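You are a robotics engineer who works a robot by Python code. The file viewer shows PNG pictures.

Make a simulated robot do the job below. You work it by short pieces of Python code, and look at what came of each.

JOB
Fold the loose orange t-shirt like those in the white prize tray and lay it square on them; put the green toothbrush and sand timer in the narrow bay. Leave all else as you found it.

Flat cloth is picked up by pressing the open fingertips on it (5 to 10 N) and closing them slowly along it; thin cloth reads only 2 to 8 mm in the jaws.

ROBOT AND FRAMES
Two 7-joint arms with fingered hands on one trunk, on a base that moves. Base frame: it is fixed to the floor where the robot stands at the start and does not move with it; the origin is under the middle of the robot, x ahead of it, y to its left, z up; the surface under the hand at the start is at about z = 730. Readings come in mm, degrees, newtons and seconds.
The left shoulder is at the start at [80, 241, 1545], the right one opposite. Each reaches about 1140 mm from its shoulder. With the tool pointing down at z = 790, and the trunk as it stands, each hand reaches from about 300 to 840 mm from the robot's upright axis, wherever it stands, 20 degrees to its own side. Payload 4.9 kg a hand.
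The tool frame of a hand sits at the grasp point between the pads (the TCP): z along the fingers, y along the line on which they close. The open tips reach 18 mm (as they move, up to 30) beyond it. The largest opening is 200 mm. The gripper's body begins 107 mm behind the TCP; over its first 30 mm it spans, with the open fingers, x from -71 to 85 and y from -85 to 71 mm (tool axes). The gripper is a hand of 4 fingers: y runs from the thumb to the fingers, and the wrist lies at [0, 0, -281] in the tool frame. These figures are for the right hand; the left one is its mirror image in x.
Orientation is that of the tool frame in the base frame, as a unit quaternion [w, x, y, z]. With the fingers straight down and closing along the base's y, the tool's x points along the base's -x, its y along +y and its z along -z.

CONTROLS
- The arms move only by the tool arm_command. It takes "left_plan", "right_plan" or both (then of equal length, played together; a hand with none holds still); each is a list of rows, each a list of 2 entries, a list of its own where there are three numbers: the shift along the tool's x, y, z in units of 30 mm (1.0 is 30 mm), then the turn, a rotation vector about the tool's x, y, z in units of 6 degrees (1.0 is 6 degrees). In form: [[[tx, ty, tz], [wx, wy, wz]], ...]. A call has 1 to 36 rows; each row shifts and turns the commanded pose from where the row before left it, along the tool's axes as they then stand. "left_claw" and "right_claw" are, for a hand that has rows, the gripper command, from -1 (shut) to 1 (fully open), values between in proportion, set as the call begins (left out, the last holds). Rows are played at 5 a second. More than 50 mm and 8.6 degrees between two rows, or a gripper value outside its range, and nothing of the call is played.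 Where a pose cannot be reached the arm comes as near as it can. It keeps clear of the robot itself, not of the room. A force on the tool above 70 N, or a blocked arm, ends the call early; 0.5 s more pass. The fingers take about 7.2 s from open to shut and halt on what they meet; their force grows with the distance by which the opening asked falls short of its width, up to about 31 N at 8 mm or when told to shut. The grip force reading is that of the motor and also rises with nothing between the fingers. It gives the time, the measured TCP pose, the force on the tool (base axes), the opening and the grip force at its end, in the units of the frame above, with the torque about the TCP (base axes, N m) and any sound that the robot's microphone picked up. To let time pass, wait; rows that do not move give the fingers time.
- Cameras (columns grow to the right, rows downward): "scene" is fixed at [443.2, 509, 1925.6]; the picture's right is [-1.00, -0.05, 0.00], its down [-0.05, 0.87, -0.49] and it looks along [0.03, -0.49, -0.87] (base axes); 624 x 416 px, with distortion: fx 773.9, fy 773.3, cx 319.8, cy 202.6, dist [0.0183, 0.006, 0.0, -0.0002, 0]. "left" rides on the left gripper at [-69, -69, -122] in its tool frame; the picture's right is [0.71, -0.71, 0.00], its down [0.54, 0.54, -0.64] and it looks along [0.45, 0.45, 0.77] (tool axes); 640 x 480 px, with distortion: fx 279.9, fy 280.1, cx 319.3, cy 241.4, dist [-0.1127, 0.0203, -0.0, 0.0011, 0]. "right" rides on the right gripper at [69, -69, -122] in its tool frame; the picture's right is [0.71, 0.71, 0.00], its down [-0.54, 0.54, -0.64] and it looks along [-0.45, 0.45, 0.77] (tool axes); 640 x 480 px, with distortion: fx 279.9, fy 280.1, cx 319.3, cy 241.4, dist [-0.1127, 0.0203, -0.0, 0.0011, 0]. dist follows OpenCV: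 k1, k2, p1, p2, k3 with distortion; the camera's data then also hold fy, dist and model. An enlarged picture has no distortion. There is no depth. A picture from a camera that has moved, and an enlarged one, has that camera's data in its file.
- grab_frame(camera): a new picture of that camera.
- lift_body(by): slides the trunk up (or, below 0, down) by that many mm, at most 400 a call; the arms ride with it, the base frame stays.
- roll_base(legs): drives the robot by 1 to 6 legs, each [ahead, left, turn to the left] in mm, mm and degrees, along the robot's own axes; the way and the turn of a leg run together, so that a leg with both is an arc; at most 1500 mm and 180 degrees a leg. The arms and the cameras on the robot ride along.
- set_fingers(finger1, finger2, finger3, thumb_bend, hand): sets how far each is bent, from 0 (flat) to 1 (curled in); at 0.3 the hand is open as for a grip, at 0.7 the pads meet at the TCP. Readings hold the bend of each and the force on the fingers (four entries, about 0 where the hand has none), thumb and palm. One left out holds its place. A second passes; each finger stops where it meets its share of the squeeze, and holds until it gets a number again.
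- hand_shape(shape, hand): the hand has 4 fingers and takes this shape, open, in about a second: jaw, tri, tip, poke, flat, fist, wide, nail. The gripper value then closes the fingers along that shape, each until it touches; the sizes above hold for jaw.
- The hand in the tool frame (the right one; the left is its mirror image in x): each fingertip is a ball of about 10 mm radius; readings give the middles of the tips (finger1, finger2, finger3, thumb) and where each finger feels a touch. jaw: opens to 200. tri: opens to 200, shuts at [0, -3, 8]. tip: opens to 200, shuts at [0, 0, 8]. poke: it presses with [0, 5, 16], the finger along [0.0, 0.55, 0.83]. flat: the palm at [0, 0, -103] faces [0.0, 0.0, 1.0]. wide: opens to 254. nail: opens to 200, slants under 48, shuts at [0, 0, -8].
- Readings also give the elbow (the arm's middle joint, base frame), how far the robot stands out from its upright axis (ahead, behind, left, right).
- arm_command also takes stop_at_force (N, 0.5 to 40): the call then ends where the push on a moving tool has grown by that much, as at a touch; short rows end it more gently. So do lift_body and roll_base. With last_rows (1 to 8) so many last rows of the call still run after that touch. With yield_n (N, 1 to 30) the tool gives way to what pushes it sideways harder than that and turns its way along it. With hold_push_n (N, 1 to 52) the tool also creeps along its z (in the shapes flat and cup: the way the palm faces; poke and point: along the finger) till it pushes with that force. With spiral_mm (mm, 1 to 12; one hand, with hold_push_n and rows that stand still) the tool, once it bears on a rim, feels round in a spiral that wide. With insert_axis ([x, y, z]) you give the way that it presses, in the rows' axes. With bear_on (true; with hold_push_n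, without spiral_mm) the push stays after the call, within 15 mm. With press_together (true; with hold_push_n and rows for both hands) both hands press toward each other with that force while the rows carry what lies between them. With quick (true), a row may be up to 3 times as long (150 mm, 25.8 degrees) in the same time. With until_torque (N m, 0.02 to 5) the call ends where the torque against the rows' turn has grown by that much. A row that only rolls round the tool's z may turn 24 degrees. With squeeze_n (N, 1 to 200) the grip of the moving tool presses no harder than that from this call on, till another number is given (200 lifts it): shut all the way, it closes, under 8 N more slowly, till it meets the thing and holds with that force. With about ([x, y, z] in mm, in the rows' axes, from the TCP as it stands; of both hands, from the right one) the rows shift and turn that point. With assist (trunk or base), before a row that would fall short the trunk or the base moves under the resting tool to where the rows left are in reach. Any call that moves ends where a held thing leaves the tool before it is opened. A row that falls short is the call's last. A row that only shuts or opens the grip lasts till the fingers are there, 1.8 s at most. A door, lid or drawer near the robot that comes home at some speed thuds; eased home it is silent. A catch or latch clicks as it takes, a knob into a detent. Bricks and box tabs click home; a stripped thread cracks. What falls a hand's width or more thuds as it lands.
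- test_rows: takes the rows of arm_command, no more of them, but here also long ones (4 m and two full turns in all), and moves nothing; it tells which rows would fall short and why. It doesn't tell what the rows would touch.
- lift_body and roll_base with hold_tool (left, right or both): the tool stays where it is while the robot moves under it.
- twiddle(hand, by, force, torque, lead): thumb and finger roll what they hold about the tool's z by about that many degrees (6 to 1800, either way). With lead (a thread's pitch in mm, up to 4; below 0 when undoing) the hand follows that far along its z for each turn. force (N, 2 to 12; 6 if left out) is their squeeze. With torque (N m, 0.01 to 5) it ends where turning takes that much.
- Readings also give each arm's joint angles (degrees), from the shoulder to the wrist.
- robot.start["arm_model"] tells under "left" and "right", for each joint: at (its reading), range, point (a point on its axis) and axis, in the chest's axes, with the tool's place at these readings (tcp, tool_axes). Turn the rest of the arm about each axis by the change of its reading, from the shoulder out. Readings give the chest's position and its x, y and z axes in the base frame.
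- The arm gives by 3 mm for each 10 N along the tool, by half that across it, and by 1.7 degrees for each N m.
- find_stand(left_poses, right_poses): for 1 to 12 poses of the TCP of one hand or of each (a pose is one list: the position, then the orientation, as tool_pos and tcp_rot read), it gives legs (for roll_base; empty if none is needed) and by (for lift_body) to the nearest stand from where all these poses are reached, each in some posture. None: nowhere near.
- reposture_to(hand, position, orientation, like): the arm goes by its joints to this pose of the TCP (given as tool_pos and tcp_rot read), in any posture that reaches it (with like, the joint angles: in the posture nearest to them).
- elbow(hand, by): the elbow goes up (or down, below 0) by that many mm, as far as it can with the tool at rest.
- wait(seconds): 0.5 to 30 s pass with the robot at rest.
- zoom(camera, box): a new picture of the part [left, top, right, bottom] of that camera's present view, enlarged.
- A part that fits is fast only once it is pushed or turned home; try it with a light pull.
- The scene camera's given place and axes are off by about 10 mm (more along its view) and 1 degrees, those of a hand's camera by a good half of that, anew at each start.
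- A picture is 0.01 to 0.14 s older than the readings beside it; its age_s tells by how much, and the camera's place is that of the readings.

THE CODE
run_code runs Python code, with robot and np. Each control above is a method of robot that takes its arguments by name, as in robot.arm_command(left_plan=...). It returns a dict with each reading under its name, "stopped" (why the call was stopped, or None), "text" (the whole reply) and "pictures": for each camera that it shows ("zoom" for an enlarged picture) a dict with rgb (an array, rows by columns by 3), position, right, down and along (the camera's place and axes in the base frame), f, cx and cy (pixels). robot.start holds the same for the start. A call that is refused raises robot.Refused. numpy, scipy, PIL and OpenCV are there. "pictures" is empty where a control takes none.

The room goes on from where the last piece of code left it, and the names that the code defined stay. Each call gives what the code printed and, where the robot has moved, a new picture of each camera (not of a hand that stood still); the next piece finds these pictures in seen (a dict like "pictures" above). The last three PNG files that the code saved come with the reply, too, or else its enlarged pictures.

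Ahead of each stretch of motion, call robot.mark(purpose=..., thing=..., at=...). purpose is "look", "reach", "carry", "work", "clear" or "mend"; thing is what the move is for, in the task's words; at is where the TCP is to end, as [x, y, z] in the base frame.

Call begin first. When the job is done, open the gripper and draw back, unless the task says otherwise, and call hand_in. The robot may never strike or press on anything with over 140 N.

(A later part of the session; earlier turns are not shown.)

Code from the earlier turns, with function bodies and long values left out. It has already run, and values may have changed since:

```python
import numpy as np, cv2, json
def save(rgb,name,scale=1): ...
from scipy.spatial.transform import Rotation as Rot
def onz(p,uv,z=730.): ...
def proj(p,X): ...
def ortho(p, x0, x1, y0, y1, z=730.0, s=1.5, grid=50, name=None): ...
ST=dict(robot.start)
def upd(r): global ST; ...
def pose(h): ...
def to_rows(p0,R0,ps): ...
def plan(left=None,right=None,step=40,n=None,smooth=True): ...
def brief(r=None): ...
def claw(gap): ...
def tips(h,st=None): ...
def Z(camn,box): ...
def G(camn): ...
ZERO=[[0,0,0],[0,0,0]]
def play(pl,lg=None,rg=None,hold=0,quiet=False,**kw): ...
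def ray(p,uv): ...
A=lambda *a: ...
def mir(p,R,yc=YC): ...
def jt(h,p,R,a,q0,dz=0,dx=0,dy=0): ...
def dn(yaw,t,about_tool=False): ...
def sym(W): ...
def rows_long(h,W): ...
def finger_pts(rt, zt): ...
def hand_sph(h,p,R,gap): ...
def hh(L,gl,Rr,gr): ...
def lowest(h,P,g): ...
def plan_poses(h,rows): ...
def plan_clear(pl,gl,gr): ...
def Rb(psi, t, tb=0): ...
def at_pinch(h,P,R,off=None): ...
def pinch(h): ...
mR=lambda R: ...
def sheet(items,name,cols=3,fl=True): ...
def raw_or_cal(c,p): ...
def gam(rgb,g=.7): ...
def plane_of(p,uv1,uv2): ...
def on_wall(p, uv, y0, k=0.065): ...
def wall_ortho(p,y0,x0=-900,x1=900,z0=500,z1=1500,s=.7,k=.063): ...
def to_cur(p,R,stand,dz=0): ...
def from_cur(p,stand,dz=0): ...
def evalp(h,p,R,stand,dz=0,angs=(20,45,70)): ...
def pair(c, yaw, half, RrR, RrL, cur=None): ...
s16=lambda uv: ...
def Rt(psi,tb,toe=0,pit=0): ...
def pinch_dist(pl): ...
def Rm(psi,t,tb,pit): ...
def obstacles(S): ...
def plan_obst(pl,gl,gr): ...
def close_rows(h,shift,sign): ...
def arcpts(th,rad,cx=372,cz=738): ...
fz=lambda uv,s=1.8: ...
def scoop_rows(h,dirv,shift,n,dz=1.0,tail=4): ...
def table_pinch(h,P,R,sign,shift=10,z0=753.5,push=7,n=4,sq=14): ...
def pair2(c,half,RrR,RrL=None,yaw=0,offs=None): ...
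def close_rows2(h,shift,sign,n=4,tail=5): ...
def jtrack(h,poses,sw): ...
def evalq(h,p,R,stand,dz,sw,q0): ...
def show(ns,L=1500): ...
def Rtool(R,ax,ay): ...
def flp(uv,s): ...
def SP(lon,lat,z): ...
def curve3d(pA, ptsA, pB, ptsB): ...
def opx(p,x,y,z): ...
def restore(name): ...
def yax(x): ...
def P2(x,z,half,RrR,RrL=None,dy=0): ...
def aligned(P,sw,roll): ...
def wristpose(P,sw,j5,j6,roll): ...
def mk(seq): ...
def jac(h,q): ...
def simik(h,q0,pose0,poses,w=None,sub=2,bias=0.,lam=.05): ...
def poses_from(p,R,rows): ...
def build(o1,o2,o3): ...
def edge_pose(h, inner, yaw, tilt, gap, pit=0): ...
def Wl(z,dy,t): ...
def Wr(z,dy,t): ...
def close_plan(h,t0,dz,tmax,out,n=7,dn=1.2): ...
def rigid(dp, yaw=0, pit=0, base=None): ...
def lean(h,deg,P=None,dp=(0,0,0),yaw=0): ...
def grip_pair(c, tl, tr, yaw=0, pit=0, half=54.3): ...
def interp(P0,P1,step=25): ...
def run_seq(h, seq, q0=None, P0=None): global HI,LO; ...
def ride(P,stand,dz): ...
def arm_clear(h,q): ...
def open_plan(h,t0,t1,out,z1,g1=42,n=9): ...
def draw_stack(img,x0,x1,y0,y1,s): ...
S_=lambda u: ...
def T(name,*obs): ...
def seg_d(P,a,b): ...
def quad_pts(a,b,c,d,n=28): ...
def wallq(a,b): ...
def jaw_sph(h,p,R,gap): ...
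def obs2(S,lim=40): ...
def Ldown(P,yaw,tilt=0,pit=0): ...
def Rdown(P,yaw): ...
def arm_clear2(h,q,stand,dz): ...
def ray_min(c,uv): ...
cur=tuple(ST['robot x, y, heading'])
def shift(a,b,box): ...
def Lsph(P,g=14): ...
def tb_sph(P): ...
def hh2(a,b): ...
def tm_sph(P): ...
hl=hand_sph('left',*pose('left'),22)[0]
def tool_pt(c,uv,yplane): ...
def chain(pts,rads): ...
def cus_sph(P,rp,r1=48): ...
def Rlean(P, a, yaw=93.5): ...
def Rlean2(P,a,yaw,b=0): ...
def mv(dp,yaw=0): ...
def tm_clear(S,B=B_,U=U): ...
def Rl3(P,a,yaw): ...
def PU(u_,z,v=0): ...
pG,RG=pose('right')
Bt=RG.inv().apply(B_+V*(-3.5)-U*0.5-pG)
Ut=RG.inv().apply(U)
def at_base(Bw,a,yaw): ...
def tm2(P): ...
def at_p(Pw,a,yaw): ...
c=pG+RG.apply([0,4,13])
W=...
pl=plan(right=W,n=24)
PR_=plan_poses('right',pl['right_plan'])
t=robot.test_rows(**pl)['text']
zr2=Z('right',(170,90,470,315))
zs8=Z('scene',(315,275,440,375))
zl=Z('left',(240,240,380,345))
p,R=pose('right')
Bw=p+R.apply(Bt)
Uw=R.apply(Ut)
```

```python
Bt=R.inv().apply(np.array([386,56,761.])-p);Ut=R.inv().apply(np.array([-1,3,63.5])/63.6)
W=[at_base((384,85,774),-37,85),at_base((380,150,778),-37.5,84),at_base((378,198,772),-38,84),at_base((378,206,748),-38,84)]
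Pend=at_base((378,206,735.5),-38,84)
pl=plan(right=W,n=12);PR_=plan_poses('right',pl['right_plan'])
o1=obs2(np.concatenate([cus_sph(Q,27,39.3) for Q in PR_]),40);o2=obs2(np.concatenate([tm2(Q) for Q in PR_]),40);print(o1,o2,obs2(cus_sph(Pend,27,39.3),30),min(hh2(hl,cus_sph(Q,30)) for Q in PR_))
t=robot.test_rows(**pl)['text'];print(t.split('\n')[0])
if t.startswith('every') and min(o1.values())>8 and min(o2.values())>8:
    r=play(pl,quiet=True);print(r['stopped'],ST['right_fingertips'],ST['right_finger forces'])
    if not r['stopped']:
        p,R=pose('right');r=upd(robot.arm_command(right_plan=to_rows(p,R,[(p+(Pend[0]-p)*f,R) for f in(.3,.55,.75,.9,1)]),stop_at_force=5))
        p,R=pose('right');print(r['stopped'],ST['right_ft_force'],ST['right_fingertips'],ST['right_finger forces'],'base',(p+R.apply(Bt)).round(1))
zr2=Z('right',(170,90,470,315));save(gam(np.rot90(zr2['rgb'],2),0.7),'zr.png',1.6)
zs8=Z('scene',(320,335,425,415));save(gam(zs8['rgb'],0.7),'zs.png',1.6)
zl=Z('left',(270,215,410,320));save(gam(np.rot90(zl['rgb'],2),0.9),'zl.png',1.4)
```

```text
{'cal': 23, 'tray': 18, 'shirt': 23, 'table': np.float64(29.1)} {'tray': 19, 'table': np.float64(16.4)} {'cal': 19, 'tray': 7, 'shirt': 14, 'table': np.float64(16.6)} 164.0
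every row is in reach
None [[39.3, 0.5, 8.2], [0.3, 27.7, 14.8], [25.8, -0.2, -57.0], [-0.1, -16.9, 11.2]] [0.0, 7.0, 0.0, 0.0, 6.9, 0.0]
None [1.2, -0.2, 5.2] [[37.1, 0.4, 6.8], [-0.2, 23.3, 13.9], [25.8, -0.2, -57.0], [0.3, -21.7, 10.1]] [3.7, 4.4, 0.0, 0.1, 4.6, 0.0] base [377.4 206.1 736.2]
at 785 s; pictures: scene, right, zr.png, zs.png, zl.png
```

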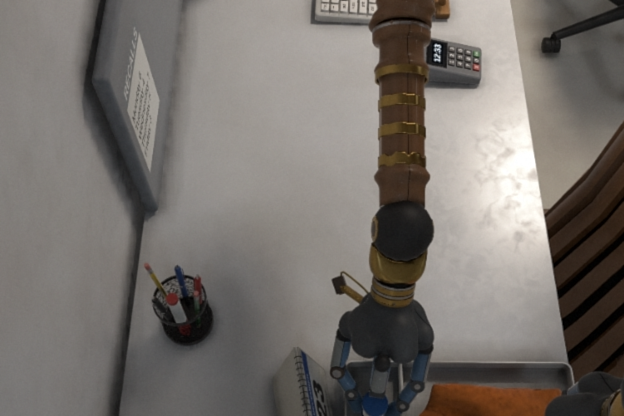

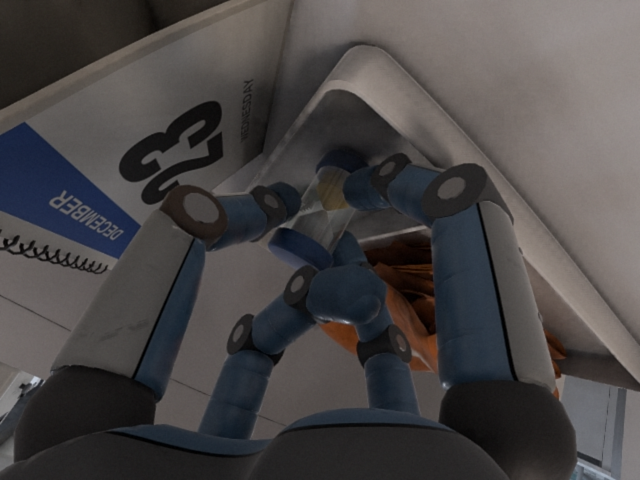

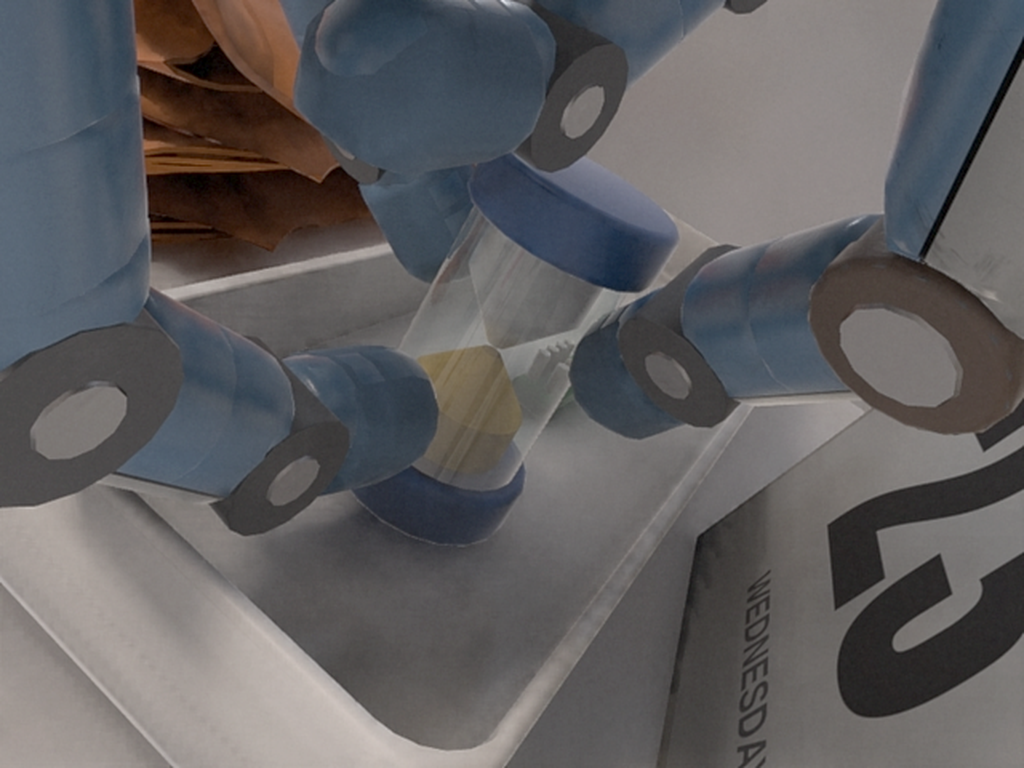

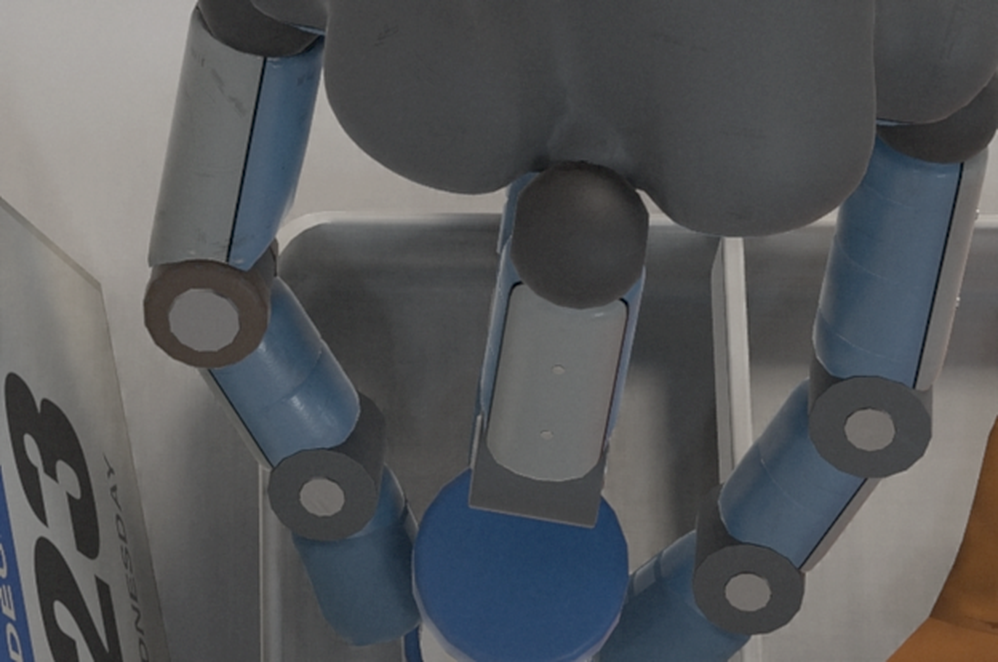

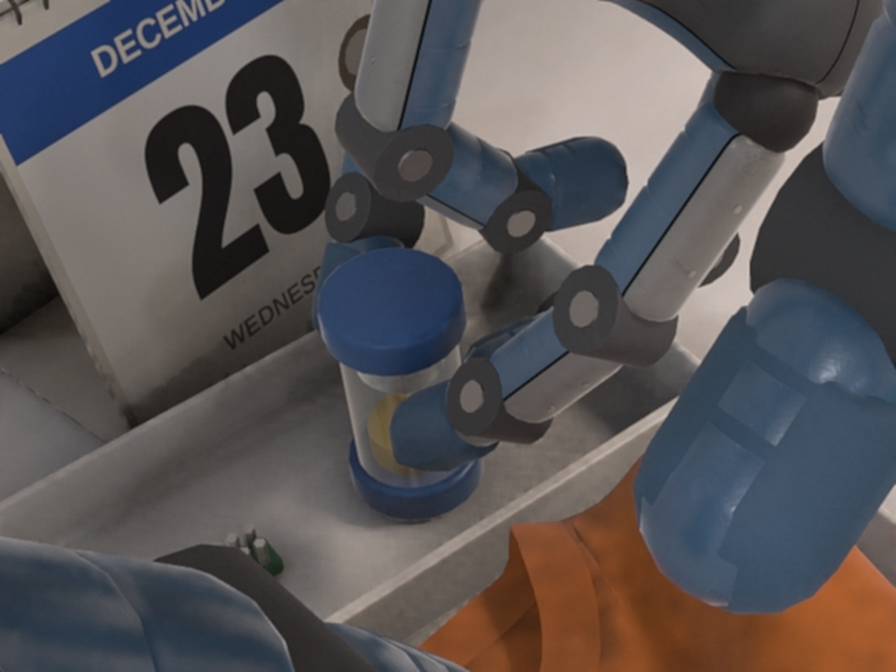

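```python
Top=T('top face',(zs8,(521/1.6,563/1.6)),(zl,flp((392,298),1.4)))
print('base front edge at z=737',onz(zl,[flp((415,519),1.4),flp((350,465),1.4),flp((482,462),1.4)],737).round(1).tolist(),onz(zr2,[flp((455,546),1.6)],737).round(1))
for z in(735,737,740): print(z,[round(float(np.hypot(*(onz(c_,[u_],z)[0][:2]-Top[:2]))),1) for c_,u_ in((zl,flp((415,519),1.4)),(zr2,flp((455,546),1.6)))])
print(ST['text'][ST['text'].find('right_touch'):][:200] if 'right_touch' in ST['text'] else 'no touch line')
print('tray corner',onz(zs8,[(290/1.6,228/1.6),(732/1.6,237/1.6)],756).round(1).tolist())
```

```text
top face [381.8 205.4 798.6] [0.6 0.6]
base front edge at z=737 [[361.4, 216.6, 737.0], [389.0, 220.3, 737.0], [367.3, 189.8, 737.0]] [[396.4 194.1 737. ]]
735 [21.6, 16.4]
737 [23.2, 18.5]
740 [25.7, 21.9]
right_touch: [[73.3, -1.5, -19.9], [1.7, 17.3, 11.9], -, [0.5, -14.5, 8.6]]
right_joint angles: [45.0, 36.0, -116.9, 84.9, 23.8, -33.2, -74.7]
right_elbow: [354.0, -350.0, 1184.0]
right joints allow a
tray corner [[424.3, 134.8, 756.0], [341.9, 132.0, 756.0]]
at 785 s; pictures: none, as the robot has not moved
```

```python
robot.mark(purpose='clear',thing='sand timer in the narrow bay',at=[340,20,960])
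r=upd(robot.set_fingers(finger2=0.58,thumb_bend=0.58,hand='right'));print(ST['right_bend'],ST['right_fingertips'],ST['right_finger forces'],ST['right_ft_force'])
zr2=Z('right',(170,90,470,315));save(gam(np.rot90(zr2['rgb'],2),0.7),'zr.png',1.4)
zl=Z('left',(270,215,410,320));save(gam(np.rot90(zl['rgb'],2),0.9),'zl.png',1.4)
```

```text
[0.6, 0.57, 1.0, 0.57] [[36.0, 0.1, 7.6], [0.2, 38.6, 13.9], [25.8, -0.2, -57.0], [0.1, -44.5, 8.8]] [1.5, 0.0, 0.0, 0.0, 0.0, 0.0] [0.1, 0.2, 2.0]
at 787 s; pictures: scene, right, zr.png, zl.png
```

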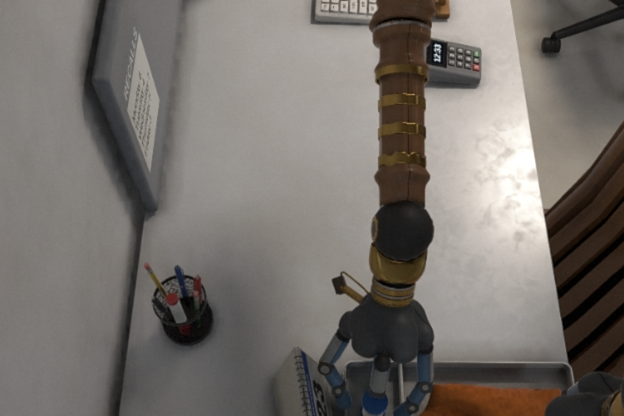

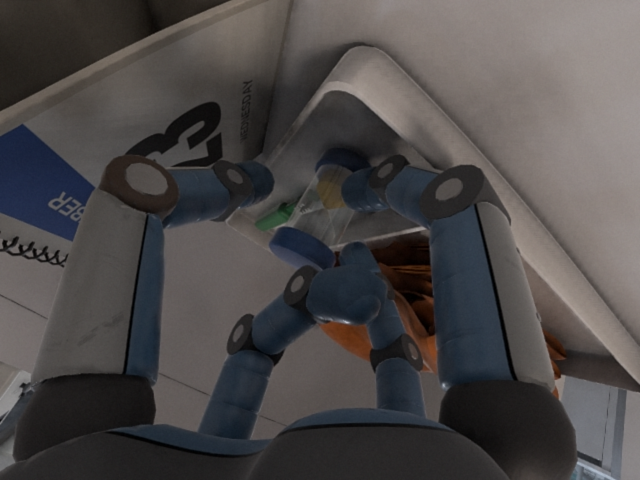

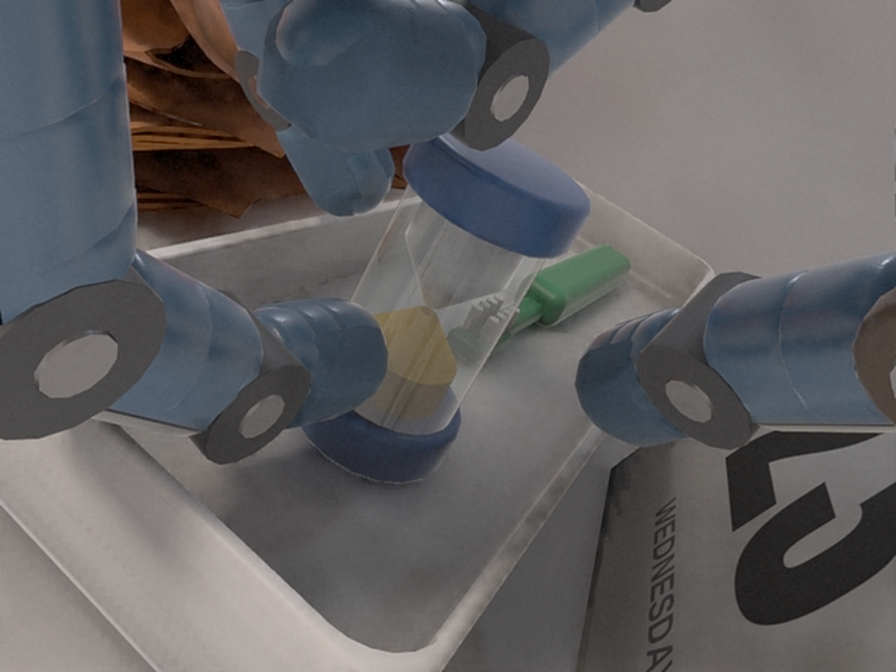

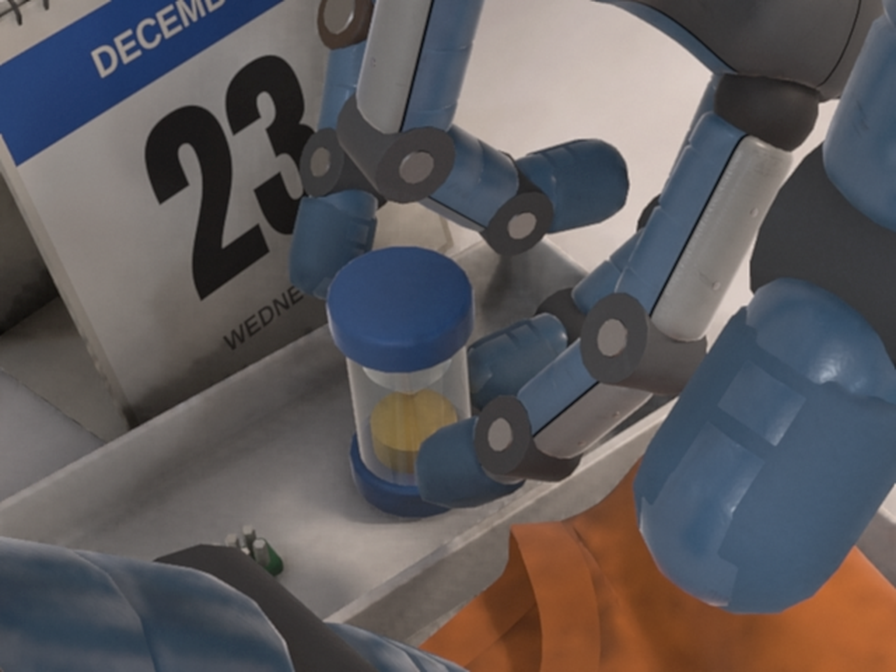

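```python
p,R=pose('right');Tb=np.array([380.5,204,735.]);Uz=np.array([0,0,1.])
d=np.array([-.06,-.53,.85])
W1=[(p+d*12,R),(p+d*45,R),(p+d*100,R)]
pl1=plan(right=W1,n=7);PR_=plan_poses('right',pl1['right_plan'])
print([tm_clear(cus_sph(Q,39,37),Tb,Uz)[0] for Q in PR_],obs2(np.concatenate([cus_sph(Q,42,37) for Q in PR_[1:]]),40))
W2=[at_p((360,75,900),-25,78),at_p((345,-20,960),-5,55)]
plA=plan(right=W1+W2,n=16);PA=plan_poses('right',plA['right_plan'])
k=next(i for i,Q in enumerate(PA) if Q[0][2]>p[2]+75)+1;print(k,len(PA),obs2(np.concatenate([jaw_sph('right',*Q,90) for Q in PA[k:]]),70),hh2(hand_sph('left',*pose('left'),90)[0],jaw_sph('right',*PA[-1],90)))
t=robot.test_rows(**plA)['text'];print(t.split('\n')[0])
if t.startswith('every'):
    rows=plA['right_plan']
    r=upd(robot.arm_command(right_plan=rows[:k]));print(r['stopped'],ST['right_finger forces'])
    if not r['stopped']:
        r=upd(robot.arm_command(right_plan=rows[k:],left_plan=[ZERO]*len(rows[k:]),right_claw=claw(90),left_claw=claw(80)));brief(r);print(ST['right_bend'])
s=G('scene');save(gam(s['rgb'],0.75),'s.png',1.6)
zl=Z('left',(160,20,480,320));save(gam(np.rot90(zl['rgb'],2),0.85),'zl.png',1.8)
```

```text
[np.float64(4.5), np.float64(11.3), np.float64(20.3), np.float64(32.2), np.float64(47.8), np.float64(60.8), np.float64(67.0)] {'cal': 24, 'tray': 21, 'shirt': 19, 'table': np.float64(36.2)}
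5 16 {'cal': 64} 218.0
every row is in reach
None [0.0, 0.0, 0.0, 0.0, 0.0, 0.1]
left p [158.5 310.1 993.5] z [ 0. -0. -1.] y [ 0.14 -0.99  0.  ] F [0.2, 0.0, 0.0] gap 81.0 grip 0.1 J [71.8, 74.9, -127.3, 129.9, 52.9, -73.3, -41.2] elb [-163.0, 535.0, 1416.0]
right p [348.5 -23.9 973.3] z [ 0.06  0.07 -1.  ] y [-0.82  0.58 -0.  ] F [0.3, -0.4, -0.4] gap 89.9 grip 0.1 J [63.5, 45.0, -119.2, 126.6, 34.6, -94.5, -45.7] elb [374.0, -459.0, 1227.0]
t 790.8 stopped None chest [-74.3, -136.1, 1556.7]
  > left joints allow a turn about the tool's z of: [150.0, -250.0]
  > right joints allow a turn about the tool's z of: [250.0, -180.0]
[0.52, 0.52, 0.52, 0.52]
at 791 s; pictures: scene, right, left, s.png, zl.png
```

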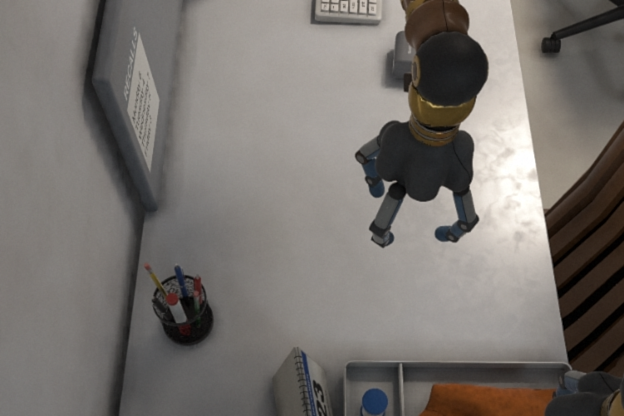

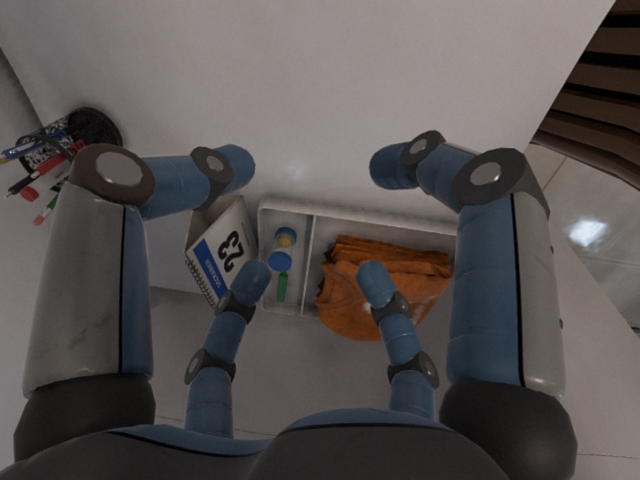

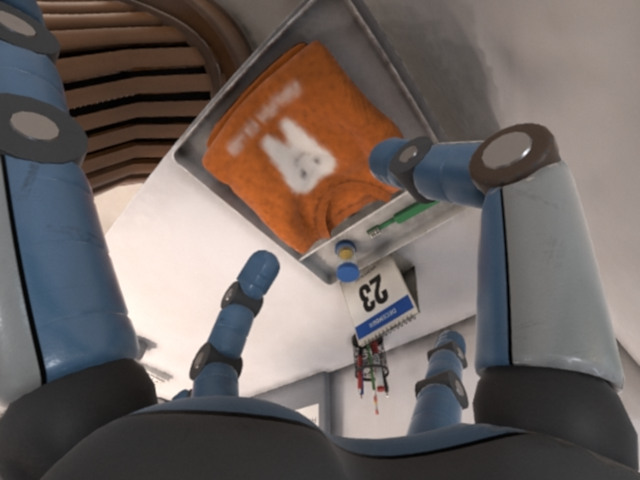

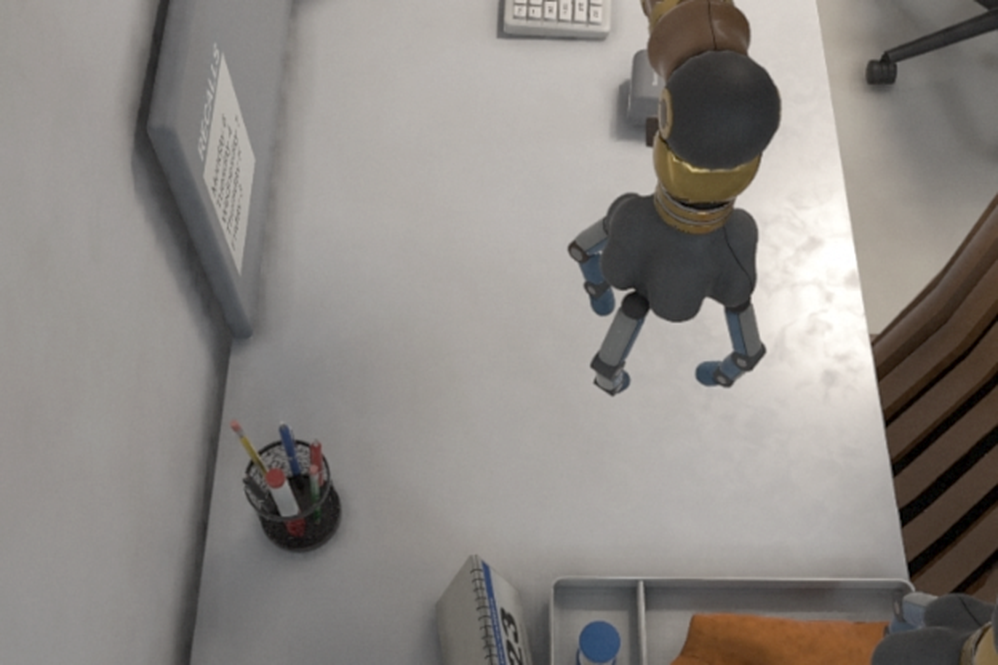

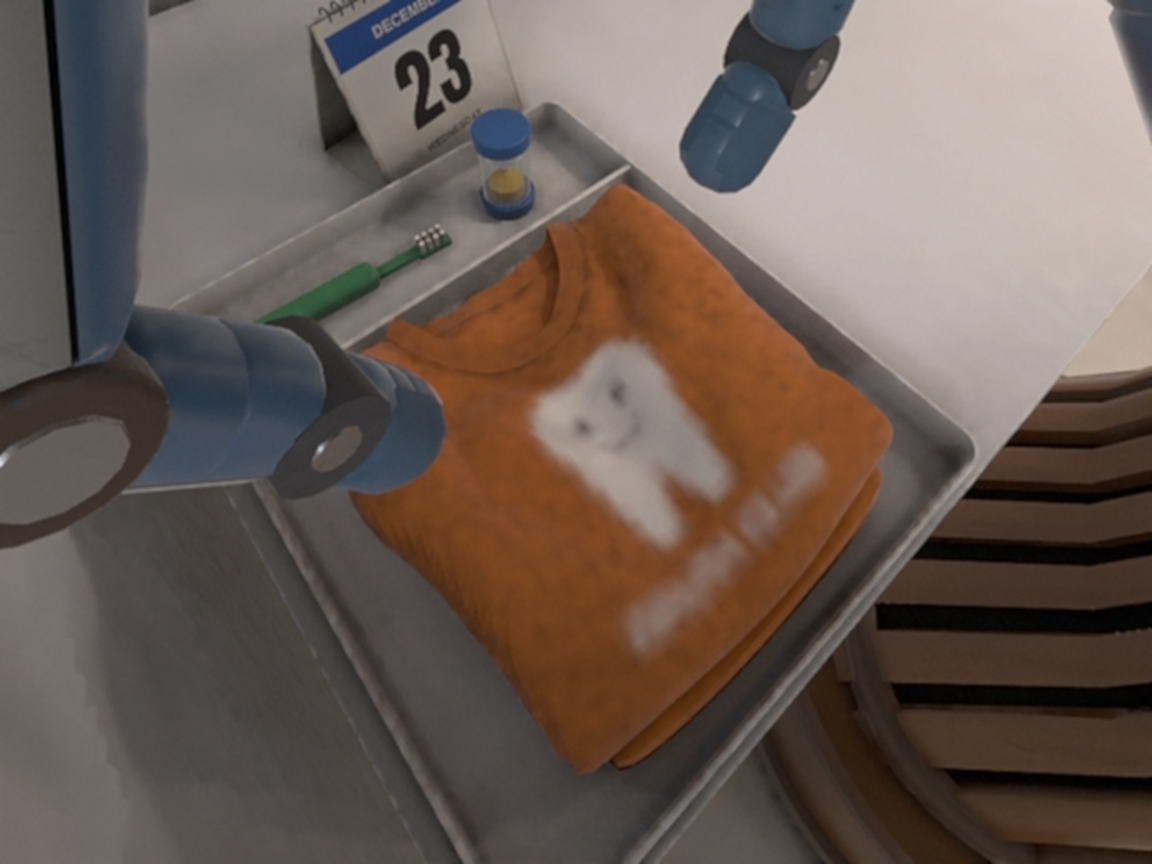

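```python
zr=Z('right',(240,180,480,360));save(gam(np.rot90(zr['rgb'],2),0.65),'zr.png',1.8)
s0=robot.start['pictures']['scene']['rgb'];save(np.vstack([gam(s0,0.75),gam(s['rgb'],0.75)]),'cmp.png',1.5)
l=G('left');save(draw_stack(gam(ortho(l,60,440,110,430,z=795,s=3,grid=20),0.8),60,440,110,430,3),'o1.png')
def sh2(box):
    x0,y0,x1,y1=box;ga=cv2.cvtColor(np.asarray(s0).astype(np.uint8),cv2.COLOR_RGB2GRAY);gb=cv2.cvtColor(s['rgb'].astype(np.uint8),cv2.COLOR_RGB2GRAY)
    res=cv2.matchTemplate(gb[max(y0-6,0):y1+6,x0-6:x1+6],ga[y0:y1,x0:x1],cv2.TM_CCOEFF_NORMED);_,m,_,loc=cv2.minMaxLoc(res);return (loc[0]-6,loc[1]-min(6,y0)),round(m,2)
print('pens',sh2((145,260,215,345)),'calendar',sh2((275,350,325,405)),'tray corner',sh2((338,356,362,385)),'keyboard',sh2((312,0,380,24)))
```

```text
pens ((0, 0), 1.0) calendar ((0, 0), 0.88) tray corner ((-1, -1), 0.96) keyboard ((0, 0), 1.0)
at 791 s; pictures: zr.png, cmp.png, o1.png
```

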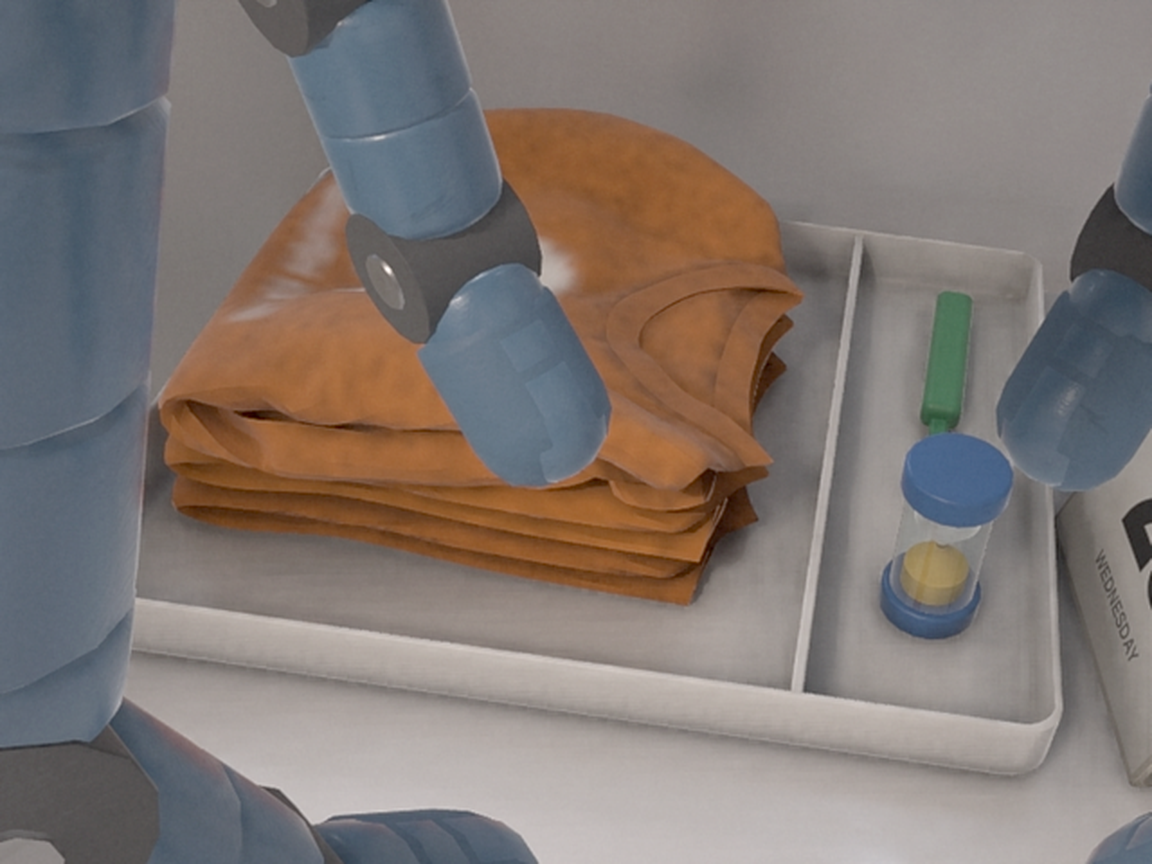

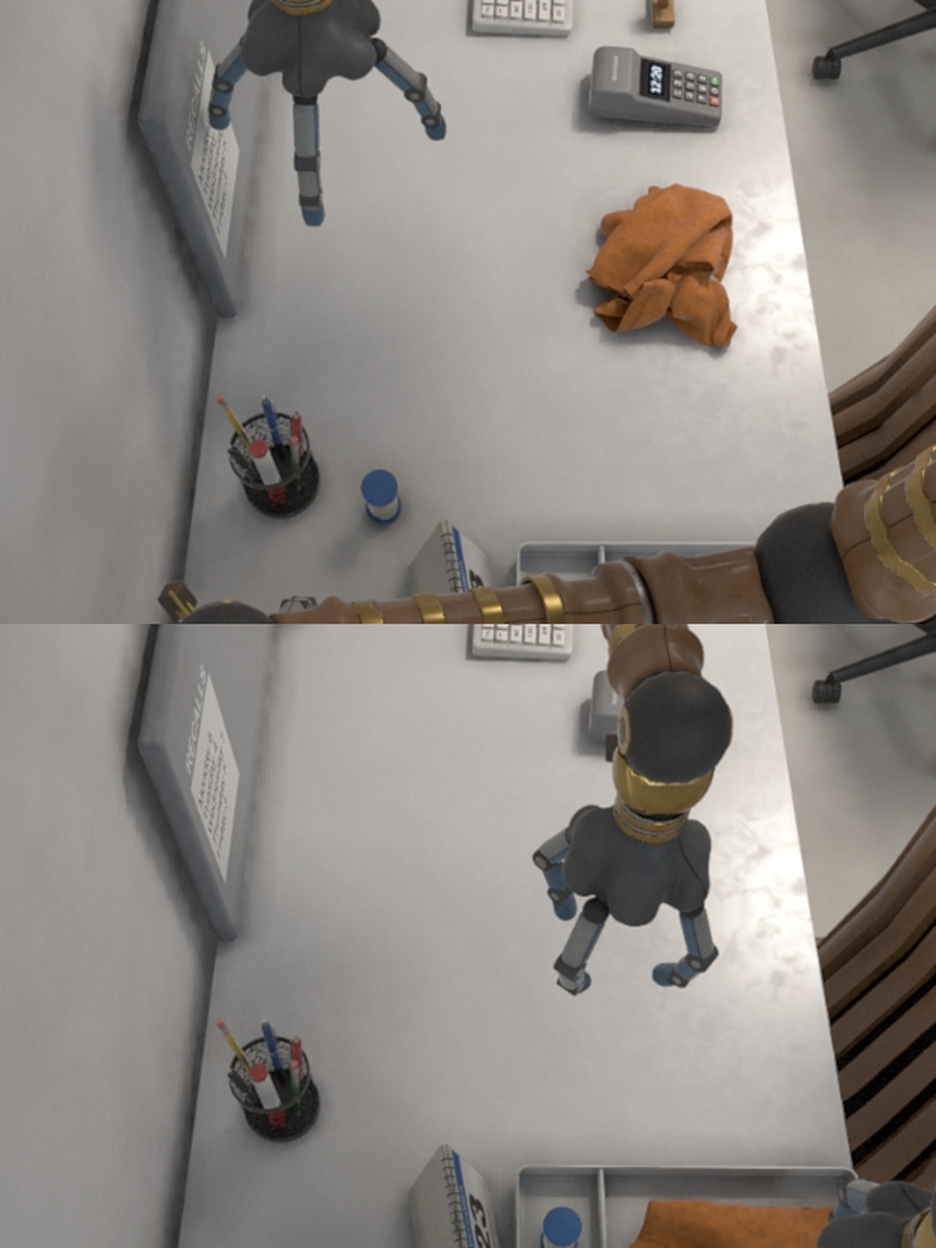

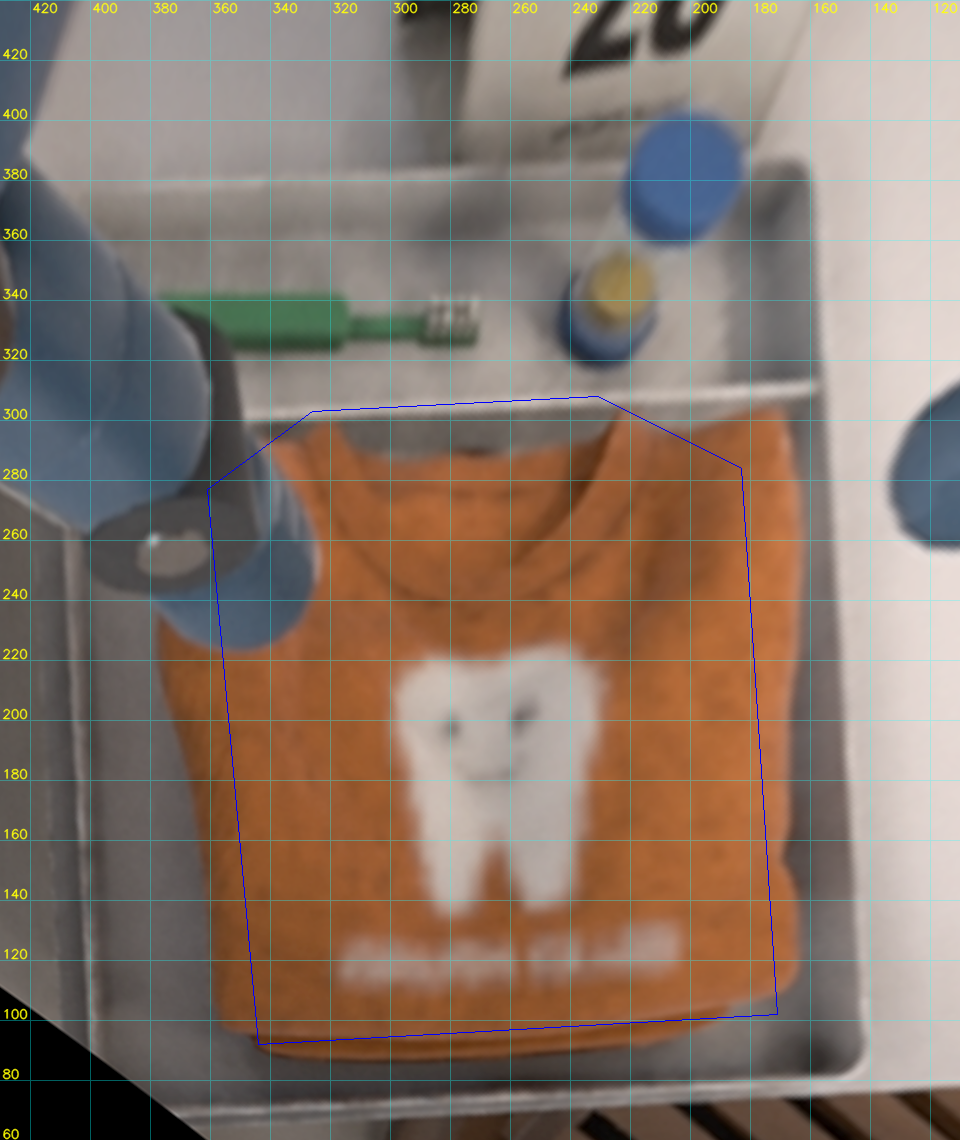

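```python
cp=np.array(zr['position'],float)
for u_ in((490,111),(560,109),(650,127),(720,165),(770,205),(330,172),(270,245)):
    d=onz(zr,[flp(u_,1.8)],700)[0]-cp
    print(u_,[(cp+d*(y-cp[1])/d[1]).round().tolist() for y in(345,365)])
for u_ in((180,470),(300,487),(620,500),(690,602),(680,487),(300,424)):
    d=onz(zr,[flp(u_,1.8)],700)[0]-cp;print('right side',u_,(cp+d*(176-cp[1])/d[1]).round())
```

```text
(490, 111) [[171.0, 345.0, 832.0], [163.0, 365.0, 821.0]]
(560, 109) [[201.0, 345.0, 837.0], [194.0, 365.0, 827.0]]
(650, 127) [[238.0, 345.0, 835.0], [233.0, 365.0, 825.0]]
(720, 165) [[268.0, 345.0, 823.0], [264.0, 365.0, 812.0]]
(770, 205) [[289.0, 345.0, 809.0], [287.0, 365.0, 797.0]]
(330, 172) [[94.0, 345.0, 792.0], [83.0, 365.0, 780.0]]
(270, 245) [[57.0, 345.0, 749.0], [45.0, 365.0, 735.0]]
right side (180, 470) [106. 176. 766.]
right side (300, 487) [152. 176. 768.]
right side (620, 500) [269. 176. 788.]
right side (690, 602) [294. 176. 744.]
right side (680, 487) [290. 176. 799.]
right side (300, 424) [158. 176. 798.]
at 791 s; pictures: none, as the robot has not moved
```

```python
def Lth(P,tilt=10,yaw=4.5,gap=100):
    R=Rot.from_euler('z',yaw,degrees=True)*mR(Rb(180,0,tilt));return at_pinch('left',P,R,off=(0,-10-gap/2,8))
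WT=[Lth((205,396,900),7),Lth((216,399,835)),Lth((217,396,808)),Lth((219,369,805)),Lth((217,392,812)),Lth((208,392,880),7),Ldown((160,310,985),8)]
for P,x in zip(WT,run_seq('left',[(P,cur,0) for P in WT])):
    S=hand_sph('left',*P,100)[0];print(x['q'],x['m'],x['err'],arm_clear2('left',x['q'],cur,0),obs2(S,40),(P[0]+P[1].apply([0,60,8])).round(),hh2(S,jaw_sph('right',*pose('right'),90)))
```

```text
[68, 70, -127, 112, 61, -62, -58] 20 0.0 [135.0, 17.0] {} [214. 277. 915.] 236.0
[66, 65, -128, 102, 64, -57, -65] 19 0.0 [86.0, -16.0] {'shirt': 20} [225. 281. 856.] 254.0
[65, 63, -129, 99, 63, -55, -66] 18 0.0 [76.0, -19.0] {'shirt': -5} [226. 278. 829.] 258.0
[64, 62, -129, 100, 60, -56, -62] 18 0.0 [90.0, -15.0] {'shirt': -9} [228. 251. 826.] 233.0
[65, 64, -128, 99, 62, -56, -65] 19 0.0 [75.0, -23.0] {'shirt': -2} [226. 274. 833.] 253.0
[67, 69, -126, 109, 60, -62, -58] 19 0.0 [123.0, 9.0] {} [217. 273. 895.] 236.0
[71, 76, -125, 129, 54, -74, -41] 18 0.0 [231.0, 91.0] {} [168. 251. 986.] 216.0
at 791 s; pictures: none, as the robot has not moved
```

Request:
hand_in()

```text
Handed in.
```

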